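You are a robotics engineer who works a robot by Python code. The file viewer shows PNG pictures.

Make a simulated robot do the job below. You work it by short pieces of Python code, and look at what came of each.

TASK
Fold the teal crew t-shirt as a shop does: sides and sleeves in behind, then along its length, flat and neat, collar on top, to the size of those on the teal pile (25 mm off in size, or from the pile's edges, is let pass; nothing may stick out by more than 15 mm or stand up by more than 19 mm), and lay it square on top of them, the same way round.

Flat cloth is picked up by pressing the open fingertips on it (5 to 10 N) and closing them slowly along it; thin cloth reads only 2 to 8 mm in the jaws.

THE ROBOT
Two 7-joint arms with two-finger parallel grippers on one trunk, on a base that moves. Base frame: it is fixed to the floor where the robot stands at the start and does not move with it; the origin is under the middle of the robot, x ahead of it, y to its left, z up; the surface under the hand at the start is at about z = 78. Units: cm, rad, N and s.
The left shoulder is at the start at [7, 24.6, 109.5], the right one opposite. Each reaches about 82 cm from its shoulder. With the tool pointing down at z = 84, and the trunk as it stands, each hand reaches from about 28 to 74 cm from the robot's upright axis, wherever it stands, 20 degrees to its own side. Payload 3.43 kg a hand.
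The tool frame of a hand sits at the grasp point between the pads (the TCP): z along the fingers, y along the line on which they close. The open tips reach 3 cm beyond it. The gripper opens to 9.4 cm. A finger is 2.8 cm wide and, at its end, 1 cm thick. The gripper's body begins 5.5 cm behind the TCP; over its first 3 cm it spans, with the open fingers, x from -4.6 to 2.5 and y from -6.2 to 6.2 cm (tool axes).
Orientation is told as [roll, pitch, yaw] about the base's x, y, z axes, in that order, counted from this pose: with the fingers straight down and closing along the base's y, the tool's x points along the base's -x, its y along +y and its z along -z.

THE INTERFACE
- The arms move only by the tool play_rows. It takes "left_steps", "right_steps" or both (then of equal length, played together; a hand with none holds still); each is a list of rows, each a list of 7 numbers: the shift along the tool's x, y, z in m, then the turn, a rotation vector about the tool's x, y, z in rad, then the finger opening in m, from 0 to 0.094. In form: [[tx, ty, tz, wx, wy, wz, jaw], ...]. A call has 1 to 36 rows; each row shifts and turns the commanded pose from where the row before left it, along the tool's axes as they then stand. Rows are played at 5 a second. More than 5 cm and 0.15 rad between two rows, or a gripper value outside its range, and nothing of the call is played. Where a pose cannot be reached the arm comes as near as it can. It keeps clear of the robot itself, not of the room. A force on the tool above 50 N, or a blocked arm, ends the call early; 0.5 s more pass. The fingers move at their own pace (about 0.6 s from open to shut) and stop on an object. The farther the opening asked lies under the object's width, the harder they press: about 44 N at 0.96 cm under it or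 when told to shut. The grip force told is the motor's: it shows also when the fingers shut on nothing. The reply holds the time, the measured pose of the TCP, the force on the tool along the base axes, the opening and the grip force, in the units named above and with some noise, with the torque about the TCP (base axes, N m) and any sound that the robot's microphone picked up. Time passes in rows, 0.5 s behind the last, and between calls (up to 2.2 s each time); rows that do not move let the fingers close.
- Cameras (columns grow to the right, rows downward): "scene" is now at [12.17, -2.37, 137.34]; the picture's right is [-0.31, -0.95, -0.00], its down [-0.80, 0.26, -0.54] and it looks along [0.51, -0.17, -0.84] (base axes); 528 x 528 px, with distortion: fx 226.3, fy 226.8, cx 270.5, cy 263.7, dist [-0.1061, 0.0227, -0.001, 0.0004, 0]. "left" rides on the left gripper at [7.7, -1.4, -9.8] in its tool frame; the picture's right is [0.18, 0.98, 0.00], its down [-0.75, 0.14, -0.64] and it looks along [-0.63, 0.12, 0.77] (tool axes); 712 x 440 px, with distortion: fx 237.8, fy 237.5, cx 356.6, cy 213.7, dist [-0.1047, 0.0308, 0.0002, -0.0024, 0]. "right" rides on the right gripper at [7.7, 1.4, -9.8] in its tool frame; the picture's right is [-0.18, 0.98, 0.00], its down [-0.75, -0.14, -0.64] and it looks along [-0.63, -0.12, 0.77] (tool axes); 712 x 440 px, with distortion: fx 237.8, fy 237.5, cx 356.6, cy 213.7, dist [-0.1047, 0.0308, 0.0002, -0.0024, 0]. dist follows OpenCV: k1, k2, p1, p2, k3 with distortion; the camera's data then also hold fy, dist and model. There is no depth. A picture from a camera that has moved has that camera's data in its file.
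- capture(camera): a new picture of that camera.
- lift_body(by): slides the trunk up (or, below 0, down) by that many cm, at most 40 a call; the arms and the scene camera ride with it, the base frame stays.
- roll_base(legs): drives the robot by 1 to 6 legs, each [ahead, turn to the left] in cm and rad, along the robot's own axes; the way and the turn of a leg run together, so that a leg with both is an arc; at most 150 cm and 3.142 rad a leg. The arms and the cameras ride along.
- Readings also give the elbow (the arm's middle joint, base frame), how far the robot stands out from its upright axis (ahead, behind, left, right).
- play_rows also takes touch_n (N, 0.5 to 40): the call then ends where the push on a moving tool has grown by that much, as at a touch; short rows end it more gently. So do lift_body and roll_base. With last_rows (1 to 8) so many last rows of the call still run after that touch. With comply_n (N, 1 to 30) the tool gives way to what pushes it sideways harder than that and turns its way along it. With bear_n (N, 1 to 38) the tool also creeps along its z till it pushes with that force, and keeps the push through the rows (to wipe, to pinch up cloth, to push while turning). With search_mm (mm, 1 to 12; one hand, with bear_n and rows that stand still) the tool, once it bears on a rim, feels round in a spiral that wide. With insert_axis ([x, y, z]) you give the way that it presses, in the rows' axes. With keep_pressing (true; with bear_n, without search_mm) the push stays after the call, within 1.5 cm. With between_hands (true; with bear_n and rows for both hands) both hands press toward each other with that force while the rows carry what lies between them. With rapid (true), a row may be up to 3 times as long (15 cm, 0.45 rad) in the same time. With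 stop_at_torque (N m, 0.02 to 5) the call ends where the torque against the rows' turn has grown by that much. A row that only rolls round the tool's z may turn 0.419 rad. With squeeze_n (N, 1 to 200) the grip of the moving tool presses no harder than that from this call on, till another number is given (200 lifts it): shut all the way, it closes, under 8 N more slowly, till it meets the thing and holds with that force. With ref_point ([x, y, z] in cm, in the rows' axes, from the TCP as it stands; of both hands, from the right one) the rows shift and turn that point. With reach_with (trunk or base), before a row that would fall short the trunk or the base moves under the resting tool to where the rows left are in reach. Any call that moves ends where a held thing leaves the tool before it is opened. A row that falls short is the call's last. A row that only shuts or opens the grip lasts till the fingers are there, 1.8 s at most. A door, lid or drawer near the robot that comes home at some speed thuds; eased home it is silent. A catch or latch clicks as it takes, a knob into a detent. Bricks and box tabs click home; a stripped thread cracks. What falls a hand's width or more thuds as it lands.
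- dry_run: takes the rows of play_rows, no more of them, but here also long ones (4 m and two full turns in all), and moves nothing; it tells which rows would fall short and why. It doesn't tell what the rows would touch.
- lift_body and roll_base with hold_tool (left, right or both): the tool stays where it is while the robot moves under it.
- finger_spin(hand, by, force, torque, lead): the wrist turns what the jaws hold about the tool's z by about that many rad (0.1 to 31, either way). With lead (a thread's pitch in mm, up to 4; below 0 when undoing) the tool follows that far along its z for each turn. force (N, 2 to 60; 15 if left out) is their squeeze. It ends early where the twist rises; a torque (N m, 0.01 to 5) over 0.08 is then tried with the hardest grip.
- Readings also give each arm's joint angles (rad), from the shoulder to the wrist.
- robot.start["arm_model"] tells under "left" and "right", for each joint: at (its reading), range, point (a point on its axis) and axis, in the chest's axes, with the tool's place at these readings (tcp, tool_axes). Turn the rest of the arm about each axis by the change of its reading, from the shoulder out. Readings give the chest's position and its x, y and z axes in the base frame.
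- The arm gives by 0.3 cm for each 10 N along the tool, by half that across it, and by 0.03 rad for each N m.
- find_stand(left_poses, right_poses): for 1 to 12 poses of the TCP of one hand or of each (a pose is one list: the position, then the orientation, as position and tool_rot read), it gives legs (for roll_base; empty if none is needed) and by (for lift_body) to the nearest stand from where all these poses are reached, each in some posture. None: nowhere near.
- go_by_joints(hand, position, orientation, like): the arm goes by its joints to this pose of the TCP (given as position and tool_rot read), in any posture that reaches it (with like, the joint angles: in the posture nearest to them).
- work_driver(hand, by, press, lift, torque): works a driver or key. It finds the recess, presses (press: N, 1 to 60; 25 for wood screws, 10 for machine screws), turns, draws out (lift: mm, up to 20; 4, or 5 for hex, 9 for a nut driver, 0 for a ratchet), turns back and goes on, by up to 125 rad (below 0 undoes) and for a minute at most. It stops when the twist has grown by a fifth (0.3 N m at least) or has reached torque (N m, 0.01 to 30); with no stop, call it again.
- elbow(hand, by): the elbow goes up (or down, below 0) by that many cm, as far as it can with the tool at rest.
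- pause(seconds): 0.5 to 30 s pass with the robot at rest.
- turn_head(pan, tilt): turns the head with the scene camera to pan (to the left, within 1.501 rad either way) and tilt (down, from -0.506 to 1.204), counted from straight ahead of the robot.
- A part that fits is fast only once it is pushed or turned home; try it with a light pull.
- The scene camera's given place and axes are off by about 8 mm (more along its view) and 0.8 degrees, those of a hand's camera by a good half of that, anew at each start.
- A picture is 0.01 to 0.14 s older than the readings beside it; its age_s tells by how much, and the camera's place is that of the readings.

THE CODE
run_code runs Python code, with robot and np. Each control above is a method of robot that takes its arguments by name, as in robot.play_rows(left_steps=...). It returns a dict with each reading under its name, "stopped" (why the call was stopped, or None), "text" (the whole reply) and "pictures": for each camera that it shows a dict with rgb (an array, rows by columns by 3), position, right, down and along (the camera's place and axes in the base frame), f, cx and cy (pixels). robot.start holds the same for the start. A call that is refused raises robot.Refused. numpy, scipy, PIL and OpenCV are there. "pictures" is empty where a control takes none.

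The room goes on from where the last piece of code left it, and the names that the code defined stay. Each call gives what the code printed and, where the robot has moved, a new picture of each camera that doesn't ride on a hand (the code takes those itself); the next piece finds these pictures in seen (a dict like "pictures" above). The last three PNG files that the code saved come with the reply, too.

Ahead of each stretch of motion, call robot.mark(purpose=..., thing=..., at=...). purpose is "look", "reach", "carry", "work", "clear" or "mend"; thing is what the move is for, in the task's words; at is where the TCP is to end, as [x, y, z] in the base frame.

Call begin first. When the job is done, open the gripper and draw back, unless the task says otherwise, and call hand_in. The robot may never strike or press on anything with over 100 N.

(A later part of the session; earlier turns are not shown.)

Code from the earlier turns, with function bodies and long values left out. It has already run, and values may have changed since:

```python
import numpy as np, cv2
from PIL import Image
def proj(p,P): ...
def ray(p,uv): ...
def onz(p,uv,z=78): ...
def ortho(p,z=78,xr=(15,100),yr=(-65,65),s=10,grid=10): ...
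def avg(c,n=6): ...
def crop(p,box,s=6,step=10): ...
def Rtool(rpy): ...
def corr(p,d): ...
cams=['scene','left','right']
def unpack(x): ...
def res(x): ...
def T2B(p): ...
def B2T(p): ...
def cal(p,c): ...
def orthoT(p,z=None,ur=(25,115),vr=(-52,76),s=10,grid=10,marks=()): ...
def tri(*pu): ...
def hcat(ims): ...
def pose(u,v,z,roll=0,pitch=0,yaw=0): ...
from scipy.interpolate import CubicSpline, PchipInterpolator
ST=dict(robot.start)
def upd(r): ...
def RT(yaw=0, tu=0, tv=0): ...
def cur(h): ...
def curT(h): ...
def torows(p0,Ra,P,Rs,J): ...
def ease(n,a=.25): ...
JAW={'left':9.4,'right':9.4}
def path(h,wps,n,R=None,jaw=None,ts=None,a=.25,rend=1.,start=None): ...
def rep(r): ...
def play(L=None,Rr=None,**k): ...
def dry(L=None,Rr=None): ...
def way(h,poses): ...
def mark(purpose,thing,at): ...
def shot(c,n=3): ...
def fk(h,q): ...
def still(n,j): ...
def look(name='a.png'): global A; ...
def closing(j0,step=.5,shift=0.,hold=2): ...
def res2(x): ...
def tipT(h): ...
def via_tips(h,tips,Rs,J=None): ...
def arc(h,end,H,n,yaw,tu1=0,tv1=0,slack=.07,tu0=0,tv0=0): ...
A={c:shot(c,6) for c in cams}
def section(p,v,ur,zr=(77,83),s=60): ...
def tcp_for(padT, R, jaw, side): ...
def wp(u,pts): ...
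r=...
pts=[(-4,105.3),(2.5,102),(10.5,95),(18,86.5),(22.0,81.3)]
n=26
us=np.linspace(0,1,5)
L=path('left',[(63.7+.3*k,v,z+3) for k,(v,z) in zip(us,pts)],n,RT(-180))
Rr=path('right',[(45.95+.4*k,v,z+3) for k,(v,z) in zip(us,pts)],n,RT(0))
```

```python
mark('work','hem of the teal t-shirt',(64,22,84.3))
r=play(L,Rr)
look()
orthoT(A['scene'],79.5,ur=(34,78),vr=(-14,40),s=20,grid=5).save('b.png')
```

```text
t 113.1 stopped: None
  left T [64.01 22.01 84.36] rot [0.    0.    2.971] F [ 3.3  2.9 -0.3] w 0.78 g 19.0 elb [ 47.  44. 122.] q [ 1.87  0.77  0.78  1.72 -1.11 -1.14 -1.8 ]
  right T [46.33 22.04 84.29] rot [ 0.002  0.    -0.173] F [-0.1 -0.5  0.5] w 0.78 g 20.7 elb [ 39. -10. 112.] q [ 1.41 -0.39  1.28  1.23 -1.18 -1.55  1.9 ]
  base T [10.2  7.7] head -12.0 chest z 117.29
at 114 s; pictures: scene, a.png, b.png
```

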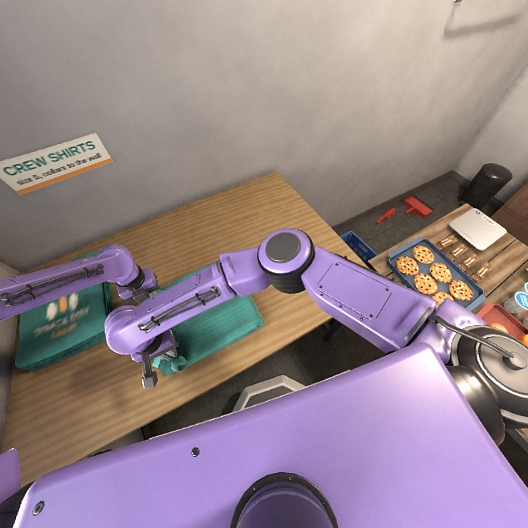

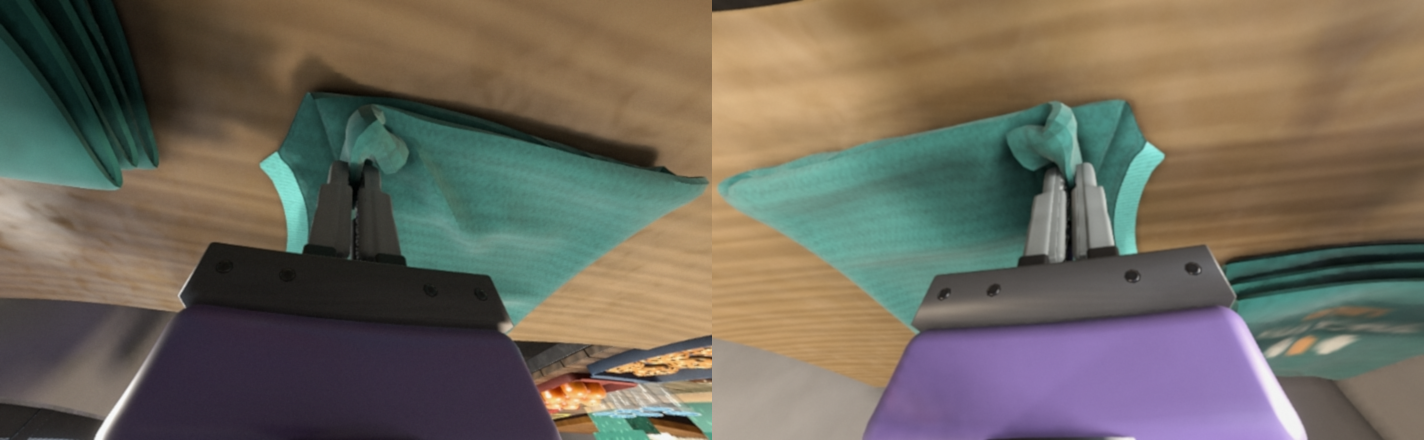

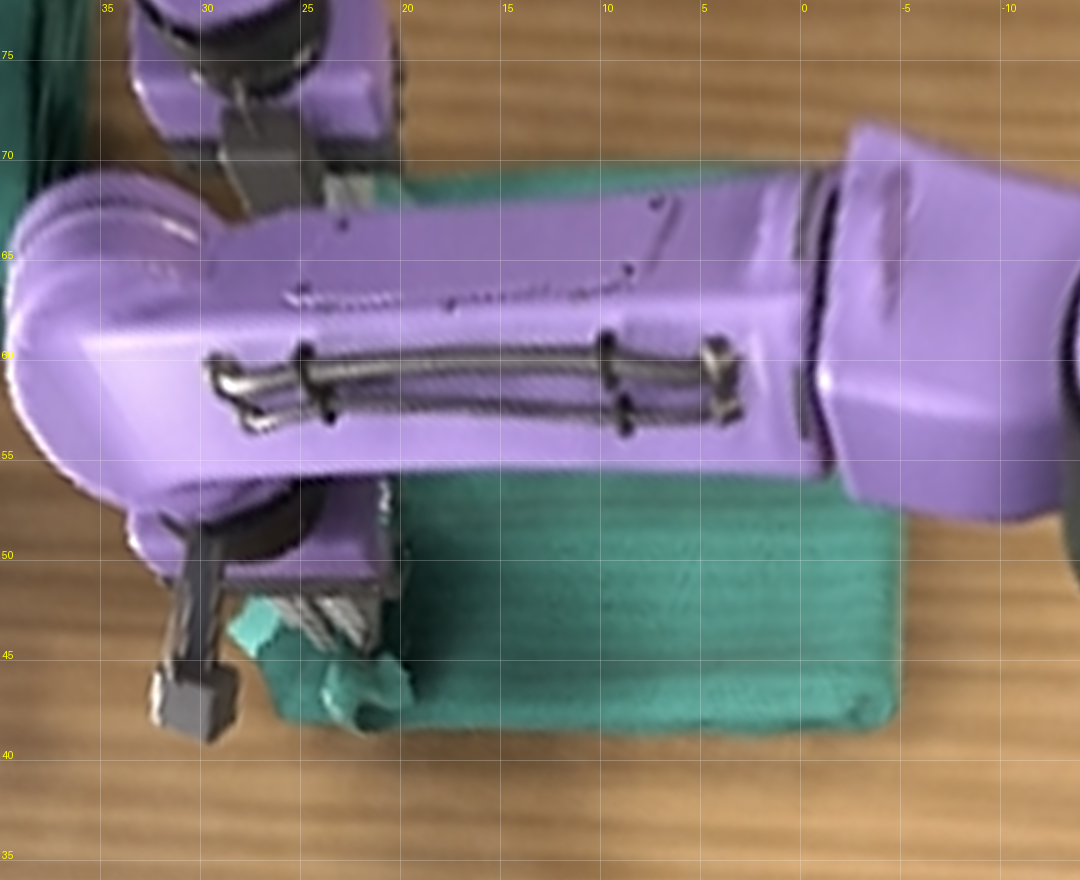

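```python
RLh,RRh=RT(-180,0,10),RT(0,0,10)
n=6; J=[1.8,3,4.2,5.2,6,6.4]
tl=tcp_for((64,18.3,81.6),RLh,6.4,1); tr=tcp_for((46.2,18.3,81.6),RRh,6.4,-1)
print(tl,tr)
mark('work','hem of the teal t-shirt',tl)
r=play(path('left',[tl],n,RLh,J),path('right',[tr],n,RRh,J))
look()
hcat([orthoT(A['left'],80.3,(50,74),(6,34),24,2),orthoT(A['right'],80.3,(36,60),(6,34),24,2)]).save('b.png')
```

```text
[64.         20.93044028 85.11009743] [46.2        20.93044028 85.11009743]
t 115.3 stopped: None
  left T [63.97 20.99 85.07] rot [-0.173  0.     2.969] F [ 3.7  3.2 -1.1] w 6.4 g 0.0 elb [ 48.  40. 123.] q [ 1.9   0.61  0.74  1.68 -1.06 -1.27 -1.66]
  right T [46.21 20.91 85.16] rot [ 0.171  0.    -0.175] F [-0.1 -0.6 -0.8] w 6.4 g 0.0 elb [ 40. -14. 112.] q [ 1.41 -0.22  1.31  1.42 -1.29 -1.37  1.86]
  base T [10.2  7.7] head -12.0 chest z 117.29
at 116 s; pictures: scene, a.png, b.png
```

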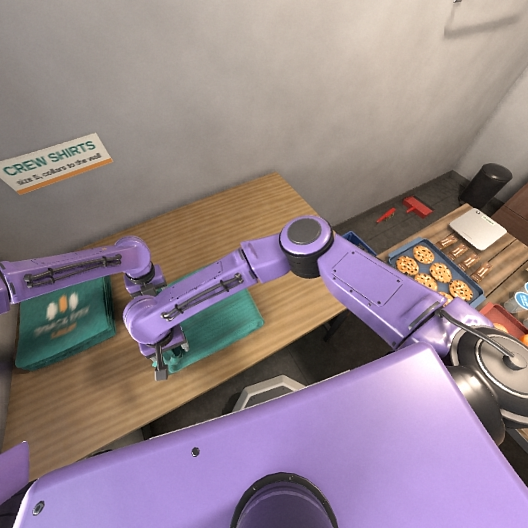

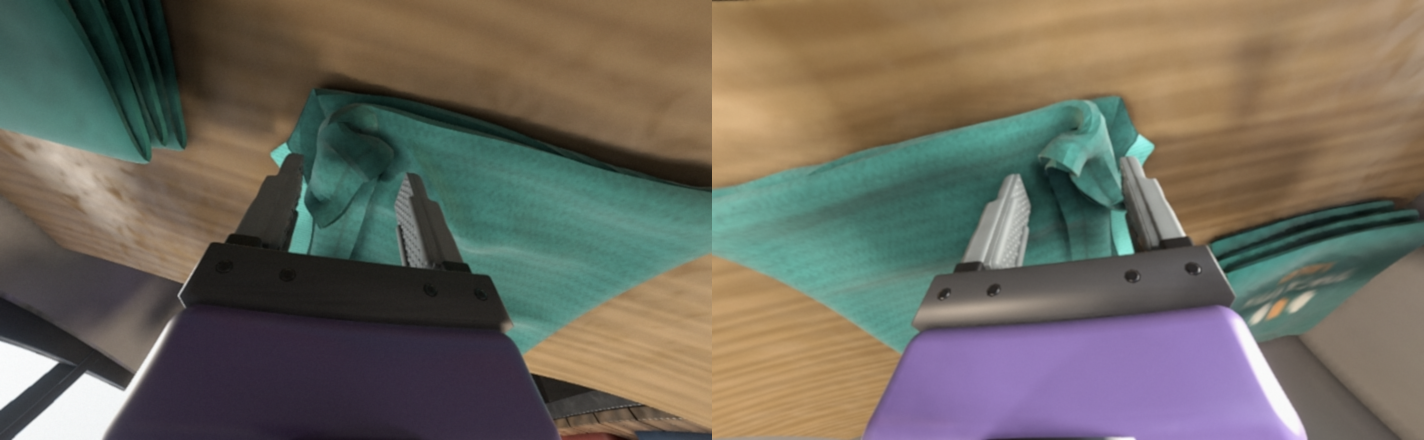

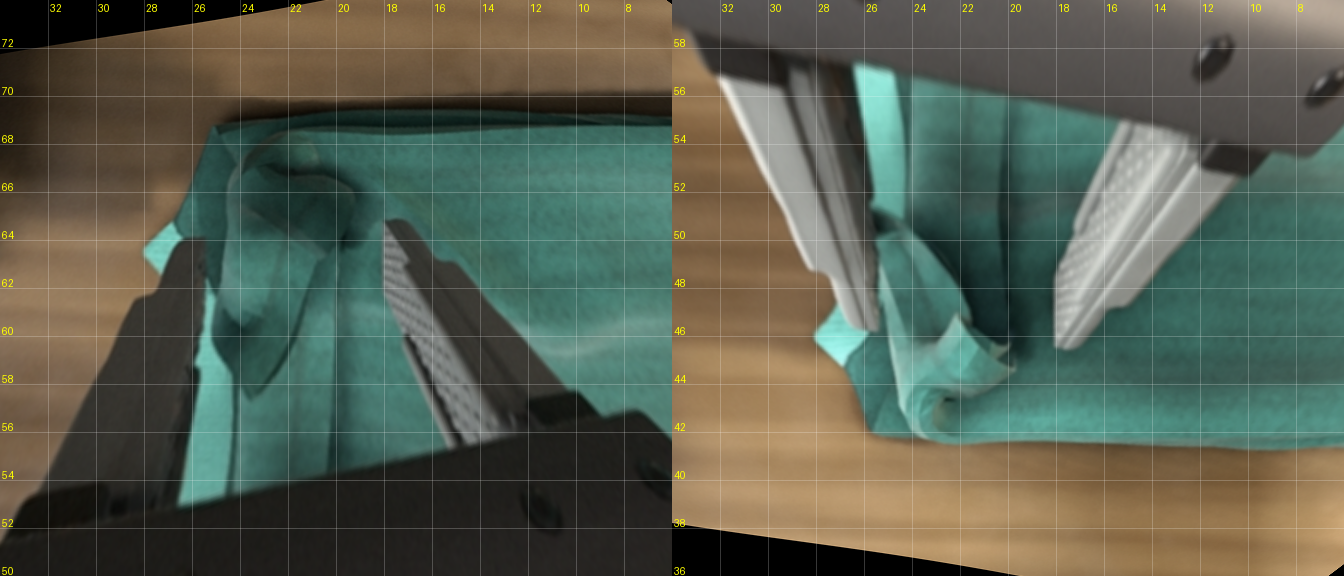

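```python
def brush(h,pads,R,jaws,side,n,a=.15):
    p,Ra=cur(h); p0=B2T(p+Ra@np.array([0,side*JAW[h]/2,3.]))
    pts=np.array([p0]+[np.array(x,float) for x in pads]); d=np.r_[0,np.cumsum(np.linalg.norm(np.diff(pts,axis=0),axis=1))]; d/=d[-1]
    s=np.clip(ease(n,a),0,1); Pp=PchipInterpolator(d,pts)(s); J=list(jaws) if hasattr(jaws,'__len__') else [jaws]*n
    return torows(p,Ra,[T2B(tcp_for(x,R,j,side)) for x,j in zip(Pp,J)],[R]*n,J)
n=20; J=[6.4]*13+[6,5.6,5.2,4.8,4.4,4.4,4.4]
L=brush('left',[(64.2,19,80.95),(64.4,23,80.75),(64.6,29.5,80.4)],RLh,J,1,n)
Rr=brush('right',[(46.0,19,80.95),(45.8,23,80.75),(45.6,29.5,80.4)],RRh,J,-1,n)
dry(L,Rr)
mark('work','hem of the teal t-shirt',tcp_for((64.6,29.5,80.4),RLh,4.4,1))
r=play(L,Rr)
look()
hcat([orthoT(A['left'],79.8,(50,74),(10,38),24,2),orthoT(A['right'],79.8,(36,60),(10,38),24,2)]).save('b.png')
```

```text
right hand would fall short: row 10, 11, 12, 13, 14, 15, 16, 17, 18, 19 (row 10: the arm would meet the robot's body; short by 0.4 cm and 0.0 rad; no clear posture reaches the last pose from here; it does with the tool turned by [0.524, -0.087, 0.0] rad about the base axes; with reach_with the robot looks for a place from which the rows are in reach)
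t 118.0 stopped: None
  left T [64.48 26.38 84.3 ] rot [-1.710e-01  2.000e-03  2.969e+00] F [ 4.   2.7 -0.7] w 6.4 g 0.0 elb [ 47.  44. 123.] q [ 1.92  0.75  0.7   1.71 -1.12 -1.26 -1.75]
  right T [45.8  25.95 84.2 ] rot [ 0.176 -0.002 -0.173] F [-0.5 -0.7  0.3] w 6.4 g 0.0 elb [ 39.  -9. 111.] q [ 1.35 -0.4   1.31  1.22 -1.29 -1.38  1.83]
  base T [10.2  7.7] head -12.0 chest z 117.27
at 118 s; pictures: scene, a.png, b.png
```

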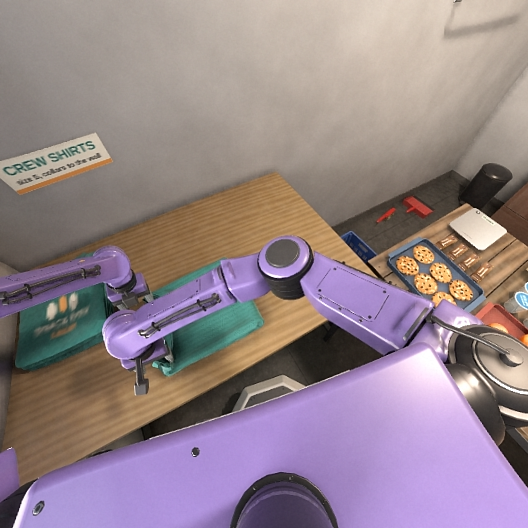

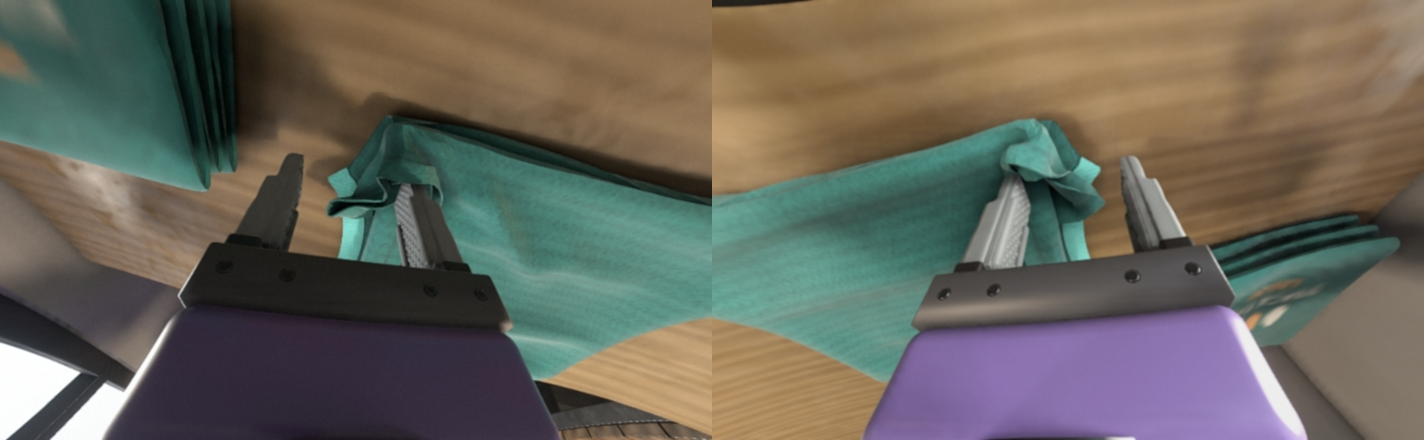

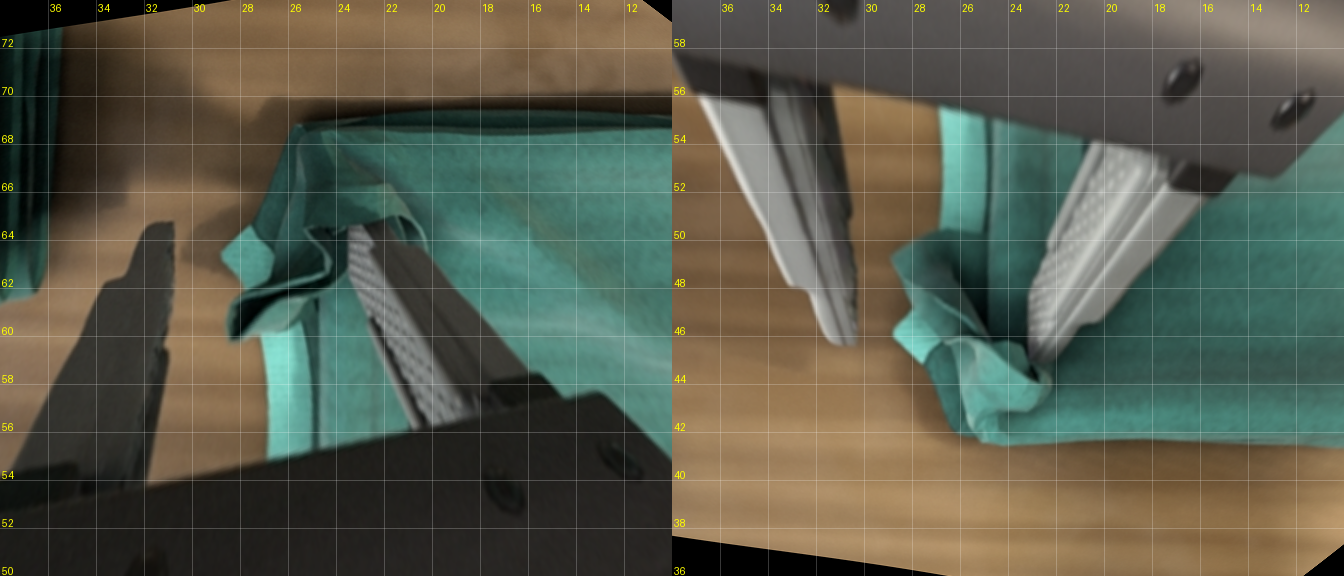

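```python
def ok(L=None,Rr=None):
    a={}
    if L is not None: a['left_steps']=L
    if Rr is not None: a['right_steps']=Rr
    t=robot.dry_run(**a)['text']; print(t); return t.startswith('every row')
JAW['left']=JAW['right']=6.4
r=upd(robot.roll_base(legs=[[4,0.29]],hold_tool='both')); rep(r)
n=13; J=[6.4]*4+[6,5.6,5.2,4.8,4.4,4.4,4.4,4.4,4.4]
L=brush('left',[(64.7,26,80.35),(65.0,29.8,80.0)],RLh,J,1,n)
Rr=brush('right',[(45.5,26,80.35),(45.2,29.8,80.0)],RRh,J,-1,n)
if ok(L,Rr): r=play(L,Rr)
look()
hcat([orthoT(A['left'],79.8,(50,74),(10,38),24,2),orthoT(A['right'],79.8,(36,60),(10,38),24,2)]).save('b.png')
```

```text
t 121.6 stopped: None
  left T [64.59 26.21 84.22] rot [-0.178 -0.003  2.964] F [ 3.9  4.6 -0.8] w 6.4 g 0.0 elb [ 46.  43. 121.] q [ 1.79  0.38  0.86  1.55 -1.06 -1.31 -1.79]
  right T [45.86 25.86 84.2 ] rot [ 0.173 -0.002 -0.171] F [-0.9  0.1 -1.2] w 6.4 g 0.0 elb [ 51.  -9. 113.] q [ 1.45 -0.08  1.26  1.62 -1.39 -1.31  2.2 ]
  base T [13.9  7.5] head 4.8 chest z 117.26
every row is in reach
t 124.8 stopped: None
  left T [65.03 31.43 83.38] rot [-0.176 -0.003  2.969] F [ 2.2  4.3 -0.8] w 4.45 g 0.0 elb [ 44.  46. 121.] q [ 1.79  0.48  0.82  1.55 -1.09 -1.27 -1.89]
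  right T [45.18 31.42 83.32] rot [ 0.175  0.    -0.171] F [-0.1 -0.6 -0.6] w 4.41 g 0.0 elb [ 49.  -4. 112.] q [ 1.4  -0.27  1.27  1.37 -1.36 -1.32  2.15]
  base T [13.9  7.5] head 4.6 chest z 117.21
at 125 s; pictures: scene, a.png, b.png
```

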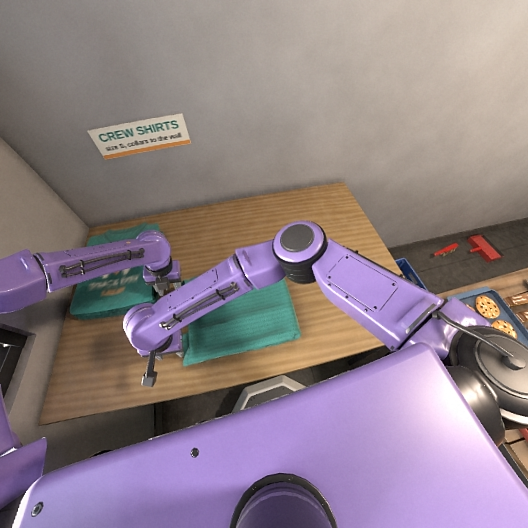

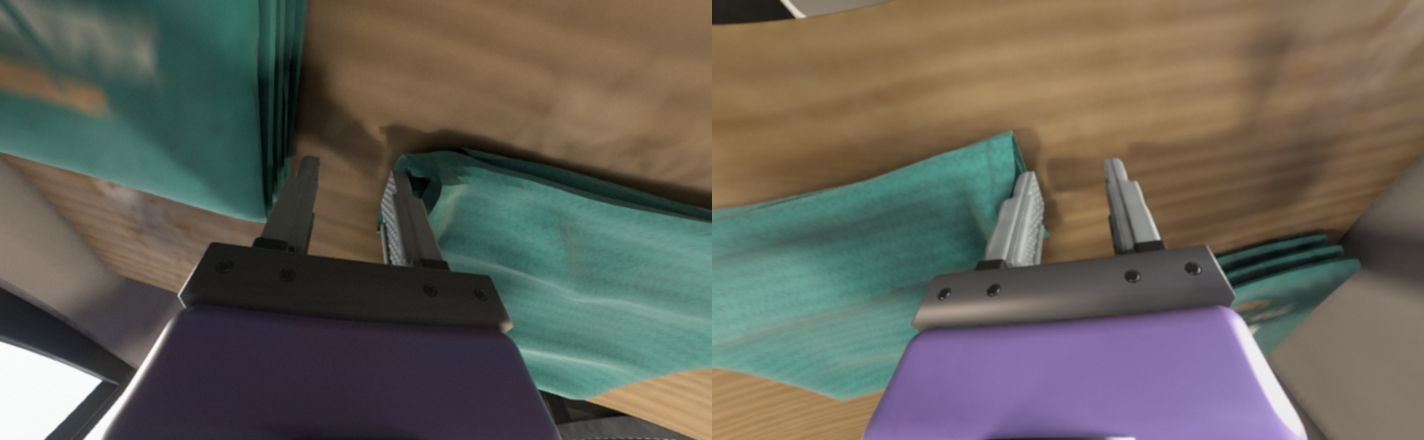

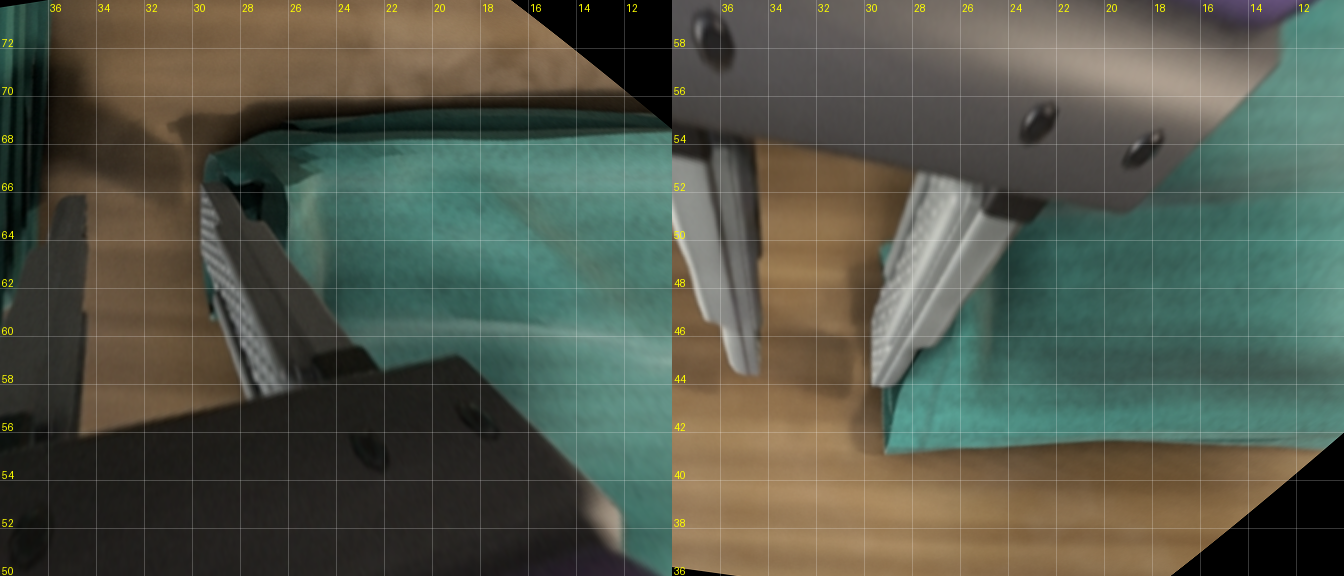

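```python
mark('reach','fold end of the teal t-shirt',(65,19,94))
n=10
L=path('left',[(65,31.3,87),(65,26,92),(65,19,94)],n,RT(-180)); Rr=path('right',[(45.2,31.3,87),(44.8,26,92),(44.5,19,94)],n,RT(0))
if ok(L,Rr): r=play(L,Rr)
look()
hcat([orthoT(A['left'],79.8,(36,74),(-8,34),17,2),orthoT(A['right'],79.8,(36,74),(-8,34),17,2)]).save('b.png')
```

```text
every row is in reach
t 127.3 stopped: None
  left T [64.93 19.03 93.98] rot [2.000e-03 4.000e-03 2.971e+00] F [ 3.2  5.4 -0.4] w 4.45 g 0.0 elb [ 45.  43. 125.] q [ 1.92  0.37  1.01  1.59 -0.84 -1.37 -1.79]
  right T [44.47 19.04 94.05] rot [-0.002  0.003 -0.173] F [-0.4 -0.6 -0.6] w 4.41 g 0.1 elb [ 52. -13. 120.] q [ 1.7   0.06  1.36  1.88 -1.02 -1.61  2.36]
  base T [13.9  7.5] head 4.6 chest z 117.27
at 127 s; pictures: scene, a.png, b.png
```

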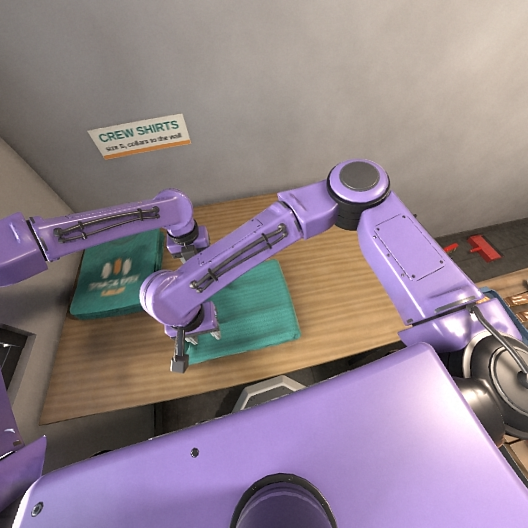

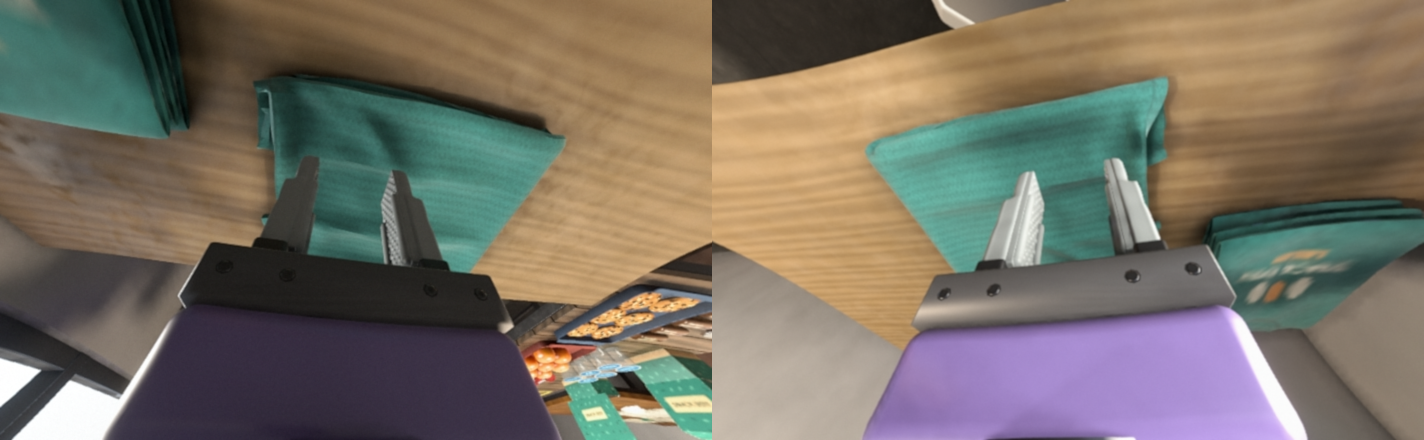

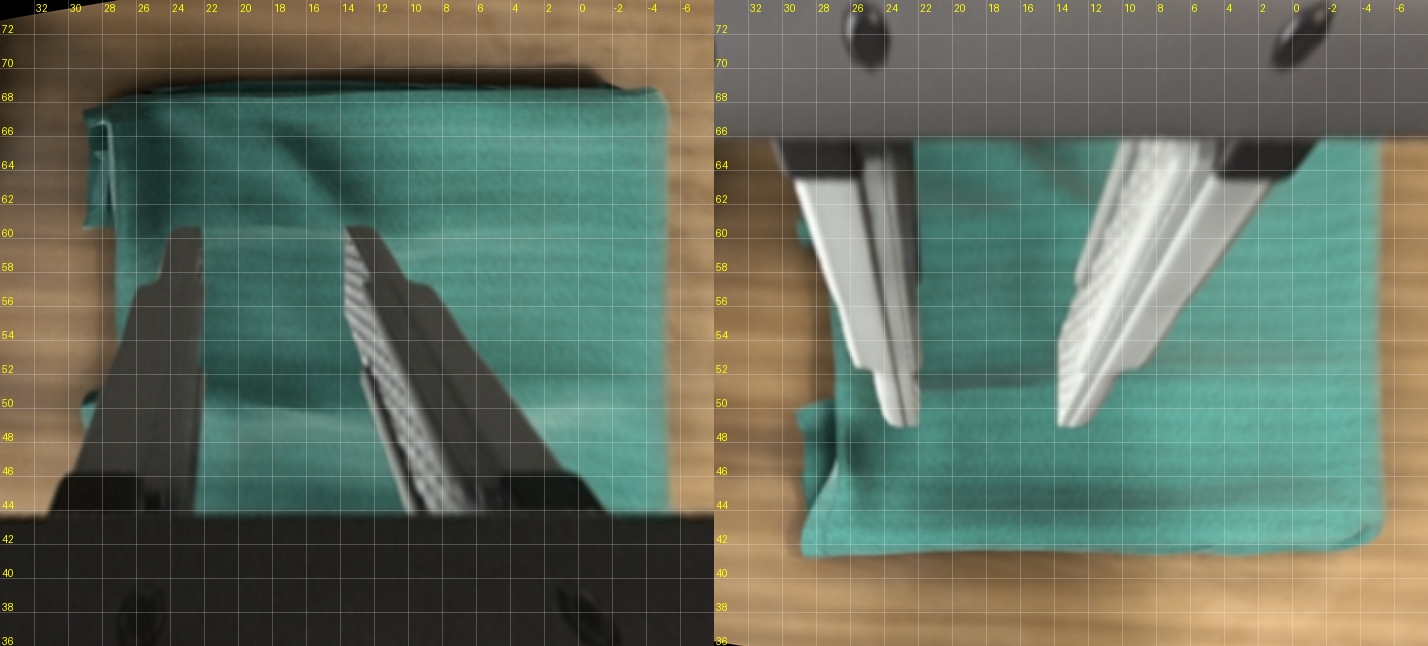

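```python
A={c:shot(c,10) for c in cams}
def gam(im,g=.7): return im.point(lambda v:int(255*(v/255)**g))
gam(hcat([crop(A['left'],(235,60,335,250),5),crop(A['right'],(380,60,480,250),5)])).save('a.png')
gam(crop(A['left'],(240,55,580,200),4)).save('b.png')
gam(crop(A['scene'],(160,250,320,375),7)).save('c.png')
```

```text
at 127 s; pictures: a.png, b.png, c.png
```

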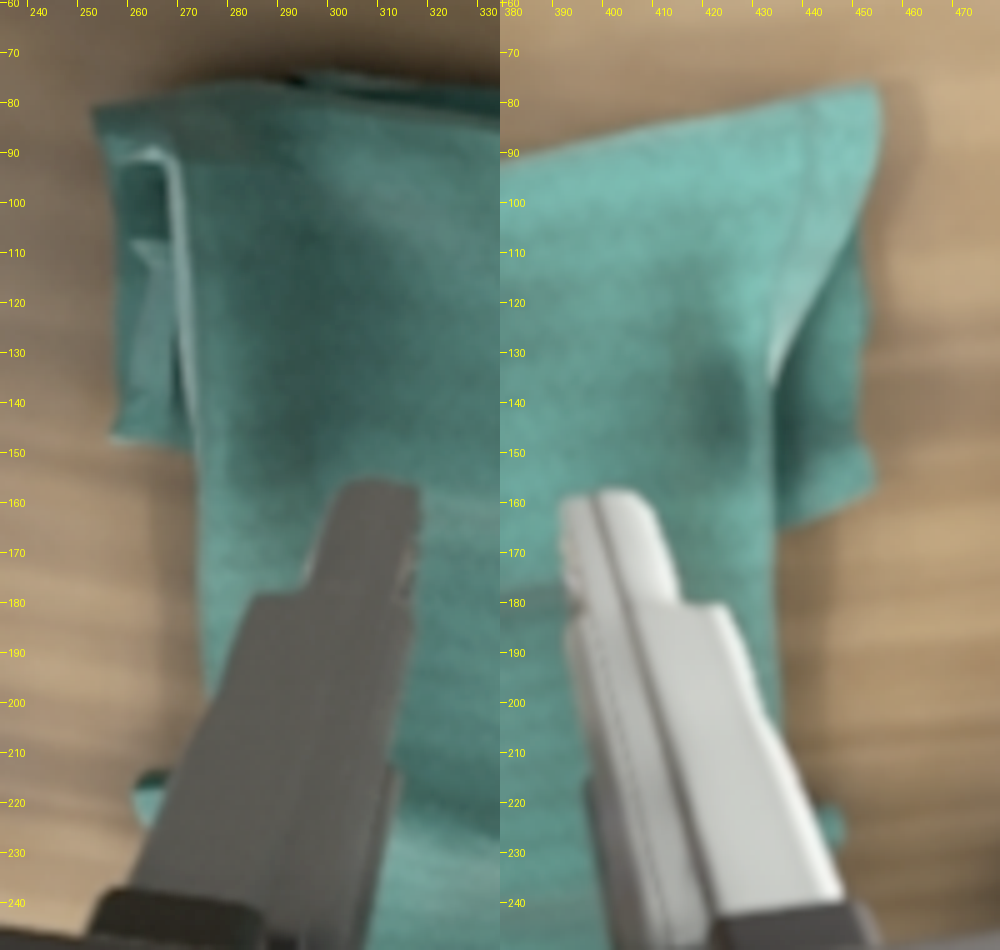

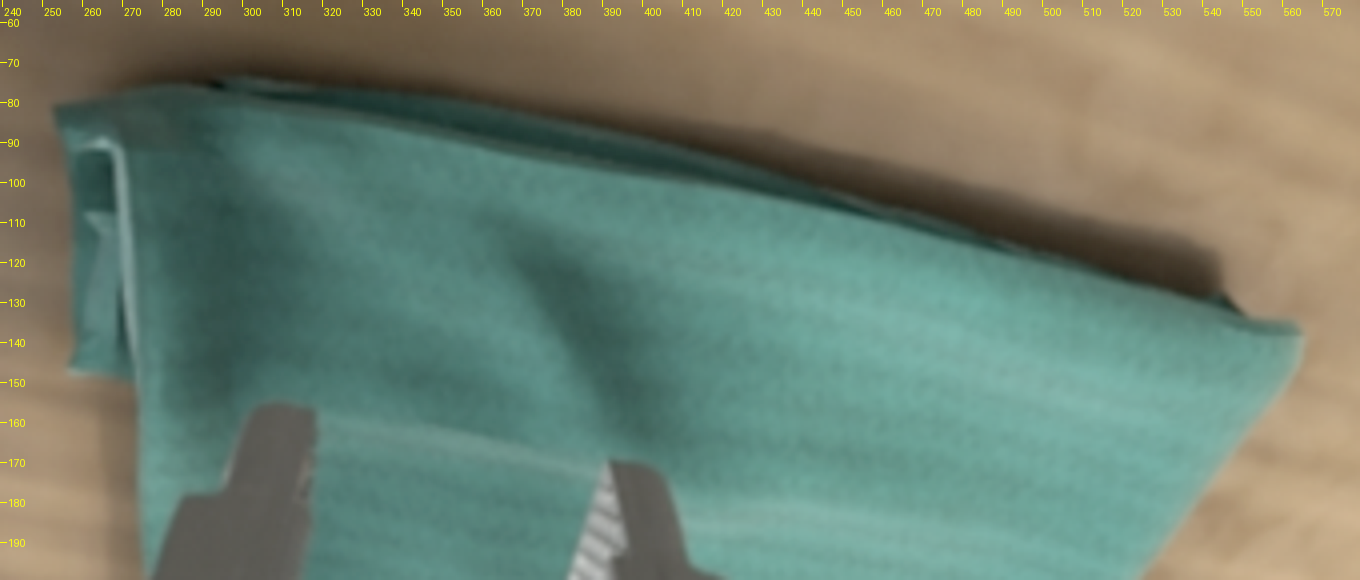

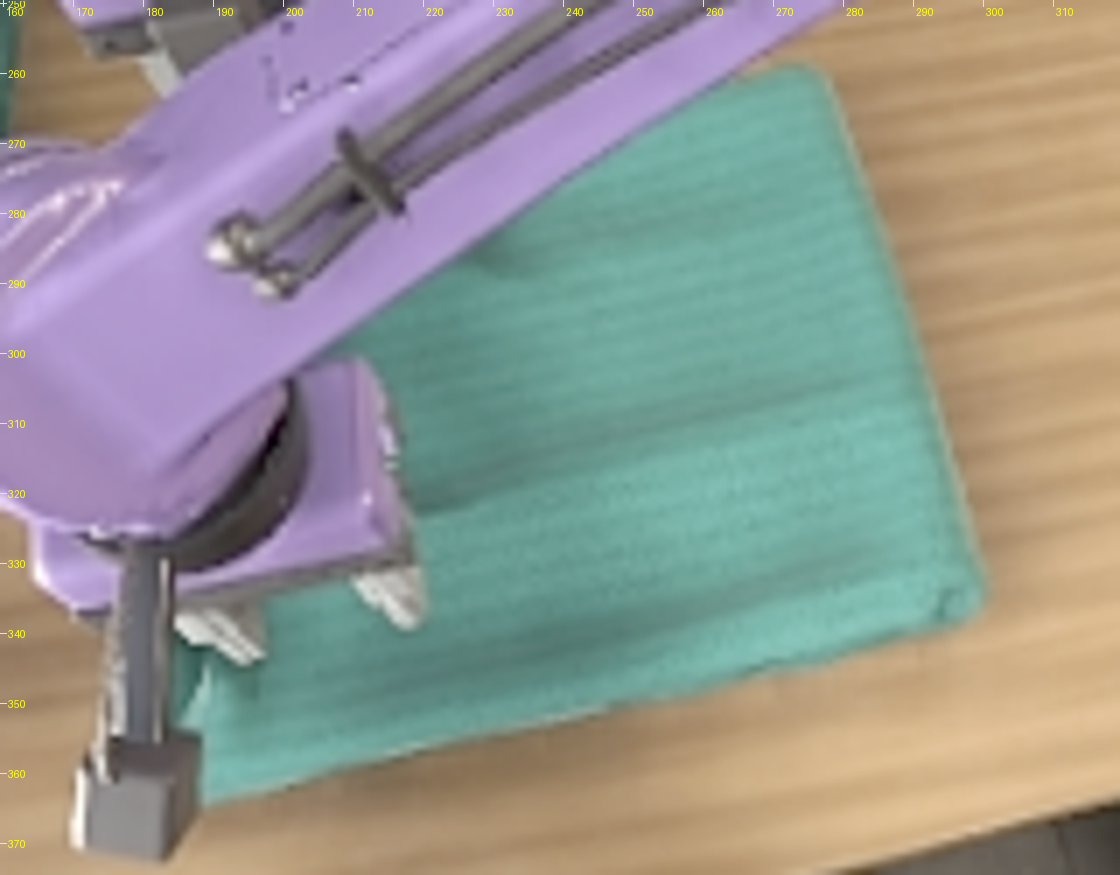

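```python
n=20
def stroke(u,R,side): return [tcp_for(p,R,4.4,side) for p in[(u,22.3,83),(u,24.2,80.45),(u,27,79.95),(u,30,79.55)]]
ts=[0,.42,.58,.78,1]
L=path('left',stroke(63,RLh,1),n,RLh,4.4,ts=ts,rend=.5,a=.12); Rr=path('right',stroke(48.3,RRh,-1),n,RRh,4.4,ts=ts,rend=.5,a=.12)
mark('mend','hem of the teal t-shirt',stroke(63,RLh,1)[-1])
if ok(L,Rr):
    r=play(L,Rr)
    look()
    hcat([orthoT(A['left'],79.8,(50,74),(10,38),24,2),orthoT(A['right'],79.8,(36,60),(10,38),24,2)]).save('b.png')
```

```text
every row is in reach
t 131.7 stopped: None
  left T [63.   31.61 82.86] rot [-0.171  0.003  2.965] F [ 2.3  2.5 -0.6] w 4.45 g 0.1 elb [ 44.  47. 122.] q [ 1.82  0.52  0.78  1.65 -1.15 -1.23 -1.85]
  right T [48.36 31.64 82.85] rot [ 0.171 -0.005 -0.173] F [ 0.  -0.2 -0.1] w 4.41 g 0.1 elb [ 48.  -4. 110.] q [ 1.34 -0.26  1.32  1.27 -1.37 -1.36  2.05]
  base T [13.9  7.5] head 4.6 chest z 117.21
at 132 s; pictures: scene, a.png, b.png
```

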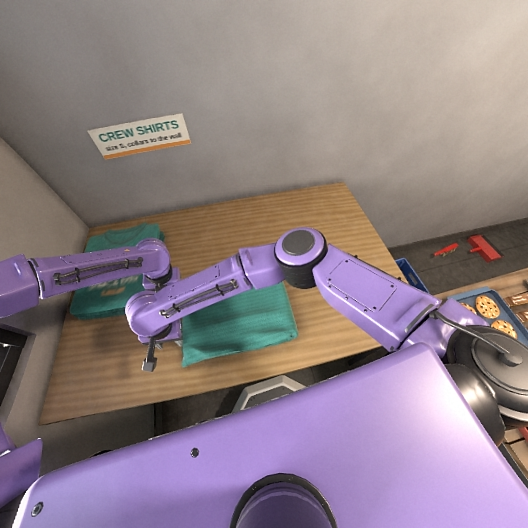

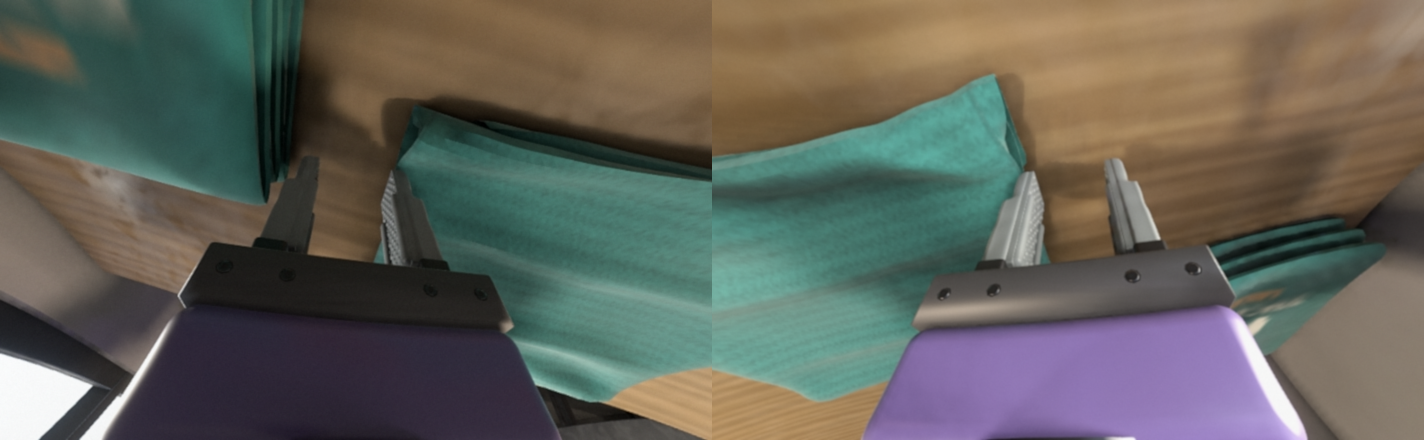

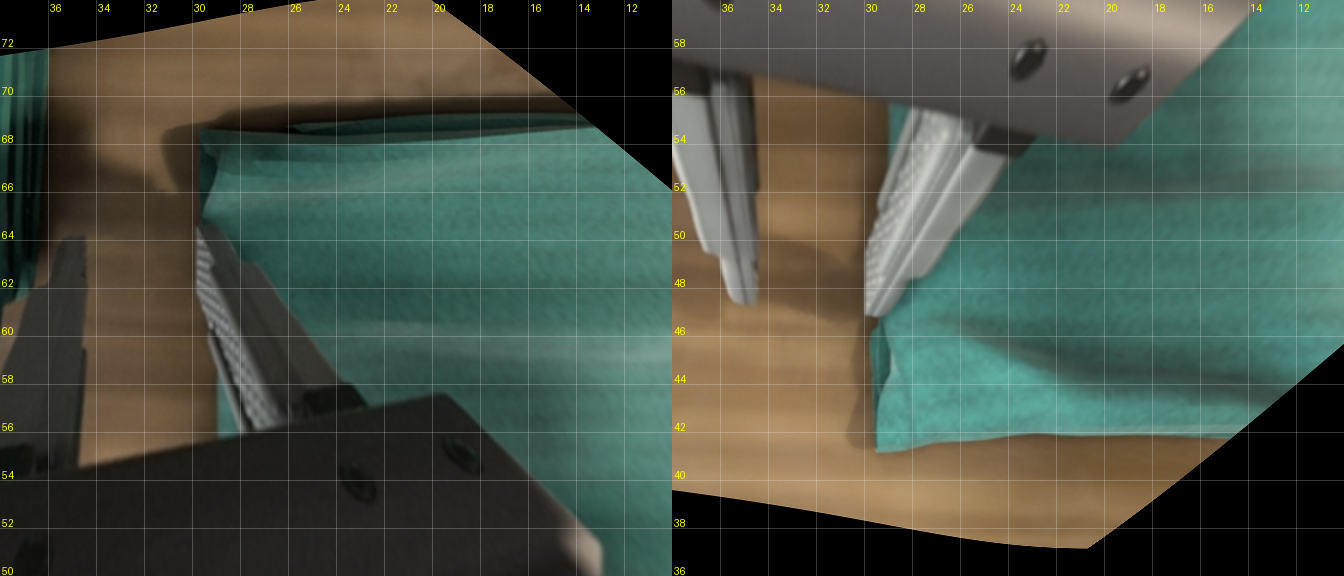

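```python
mark('reach','fold end of the folded teal t-shirt',(64,0.3,85.5))
n=16; J=list(np.r_[[4.4]*4,np.linspace(4.9,6.6,5),[6.6]*7])
L=path('left',[(63.1,31,86),(63.5,18,89.5),(64,3.5,88),(64,0.3,85.5)],n,RT(-180),J); Rr=path('right',[(48.2,31,86),(47.2,18,89.5),(46.3,3.5,88),(46.3,0.3,85.5)],n,RT(0),J)
if ok(L,Rr):
    r=play(L,Rr)
    look()
    hcat([orthoT(A['left'],79.4,(50,74),(-10,18),24,2),orthoT(A['right'],79.4,(36,60),(-10,18),24,2)]).save('b.png')
    orthoT(A['scene'],79.5,ur=(34,78),vr=(-14,40),s=20,grid=5).save('c.png')
```

```text
every row is in reach
t 136.1 stopped: None
  left T [64.05  0.35 85.45] rot [-0.003 -0.005  2.967] F [ 2.6  4.3 -1.3] w 6.63 g 0.0 elb [ 47.  26. 118.] q [ 1.65 -0.22  1.02  1.04 -0.81 -1.34 -1.69]
  right T [46.31  0.23 85.42] rot [ 0.009  0.005 -0.173] F [-0.1  0.2 -0.4] w 6.59 g 0.0 elb [ 48. -32. 116.] q [ 1.55  0.72  1.14  2.29 -1.45 -1.48  2.13]
  base T [13.9  7.5] head 4.6 chest z 117.3
at 136 s; pictures: scene, a.png, b.png, c.png
```

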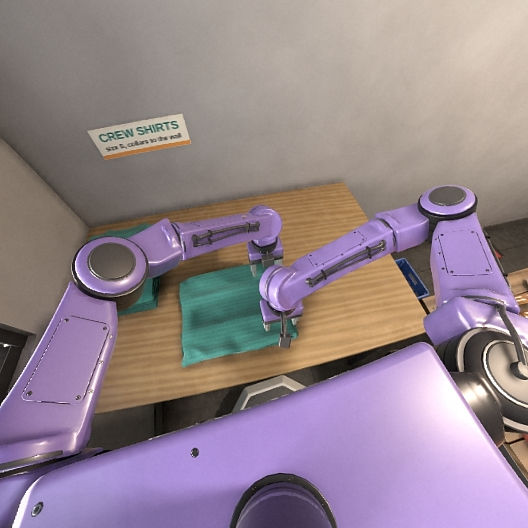

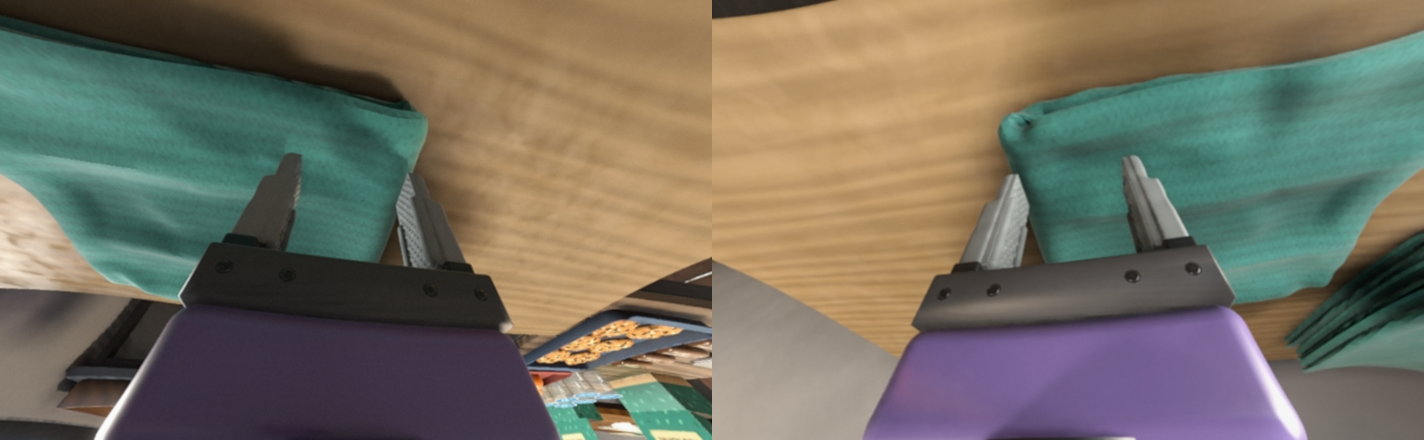

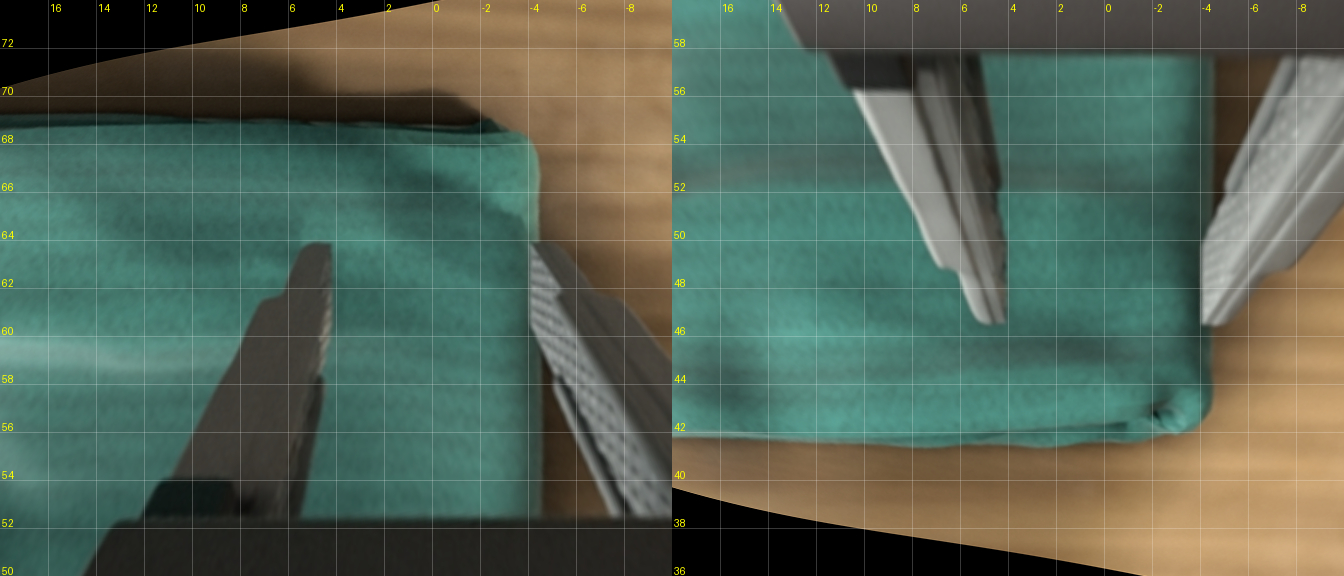

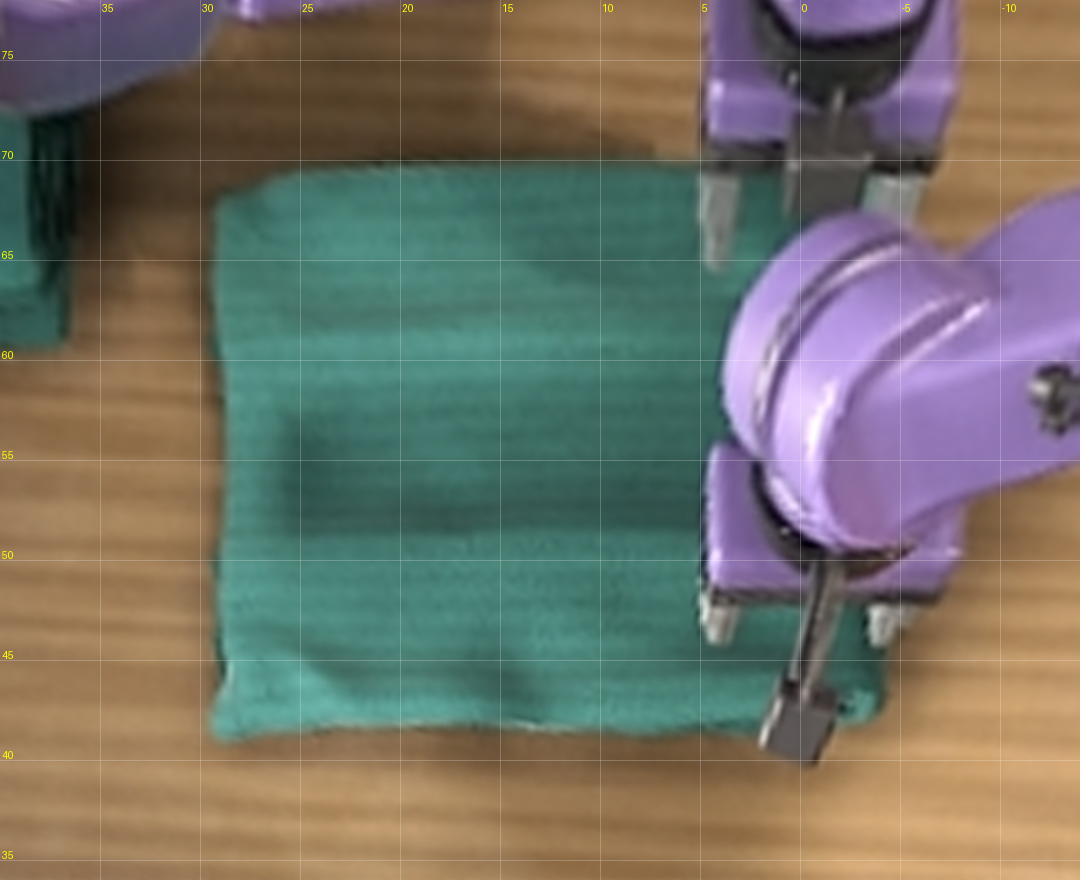

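```python
mark('reach','fold end of the folded teal t-shirt',(64,2.4,82))
n=5
r=play(path('left',[(64,0.2,82.7)],n,RT(-180),6.0),path('right',[(46.3,0.2,82.7)],n,RT(0),6.0))
def closing2(j0,j1,step,shift,hold=4):
    js=list(np.arange(j0-step,j1-.01,-step)); rows=[];pj=j0
    for j in js: rows.append([0,shift*(pj-j)/200,0,0,0,0,float(j)/100]); pj=j
    for j in np.arange(pj-.5,0.2,-.5): rows.append([0,shift*.0003,0,0,0,0,float(j)/100])
    return rows+[[0,shift*.0002,0,0,0,0,0.]]+[[0,0,0,0,0,0,0.]]*hold
r=play(still(8,6.0)+closing2(6.0,1.7,.35,-.95,3),still(8,6.0)+closing2(6.0,1.7,.35,.95,3),bear_n=9)
look()
orthoT(A['scene'],79.5,ur=(34,78),vr=(-14,40),s=20,grid=5).save('c.png')
```

```text
t 137.5 stopped: None
  left T [64.01  0.22 82.71] rot [-2.000e-03  2.000e-03  2.967e+00] F [ 3.   4.8 -0.3] w 6.04 g 0.1 elb [ 47.  25. 116.] q [ 1.59 -0.25  0.98  1.   -0.85 -1.29 -1.71]
  right T [46.27  0.26 82.74] rot [-0.003 -0.002 -0.173] F [ 0.5 -0.3  1.4] w 6.01 g 0.0 elb [ 48. -31. 114.] q [ 1.51  0.68  1.1   2.24 -1.53 -1.44  2.13]
  base T [13.9  7.5] head 4.6 chest z 117.31
t 143.3 stopped: None
  left T [63.84  2.13 81.86] rot [0.005 0.009 2.967] F [1.9 0.5 9.1] w 0.86 g 23.9 elb [ 47.  27. 117.] q [ 1.6  -0.19  0.95  1.08 -0.87 -1.22 -1.73]
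  right T [46.22  2.32 81.9 ] rot [-0.009 -0.007 -0.173] F [ 1.9 -3.6  9.6] w 0.82 g 42.9 elb [ 49. -28. 114.] q [ 1.5   0.59  1.1   2.18 -1.53 -1.43  2.17]
  base T [13.9  7.5] head 4.6 chest z 117.31
at 145 s; pictures: scene, a.png, c.png
```

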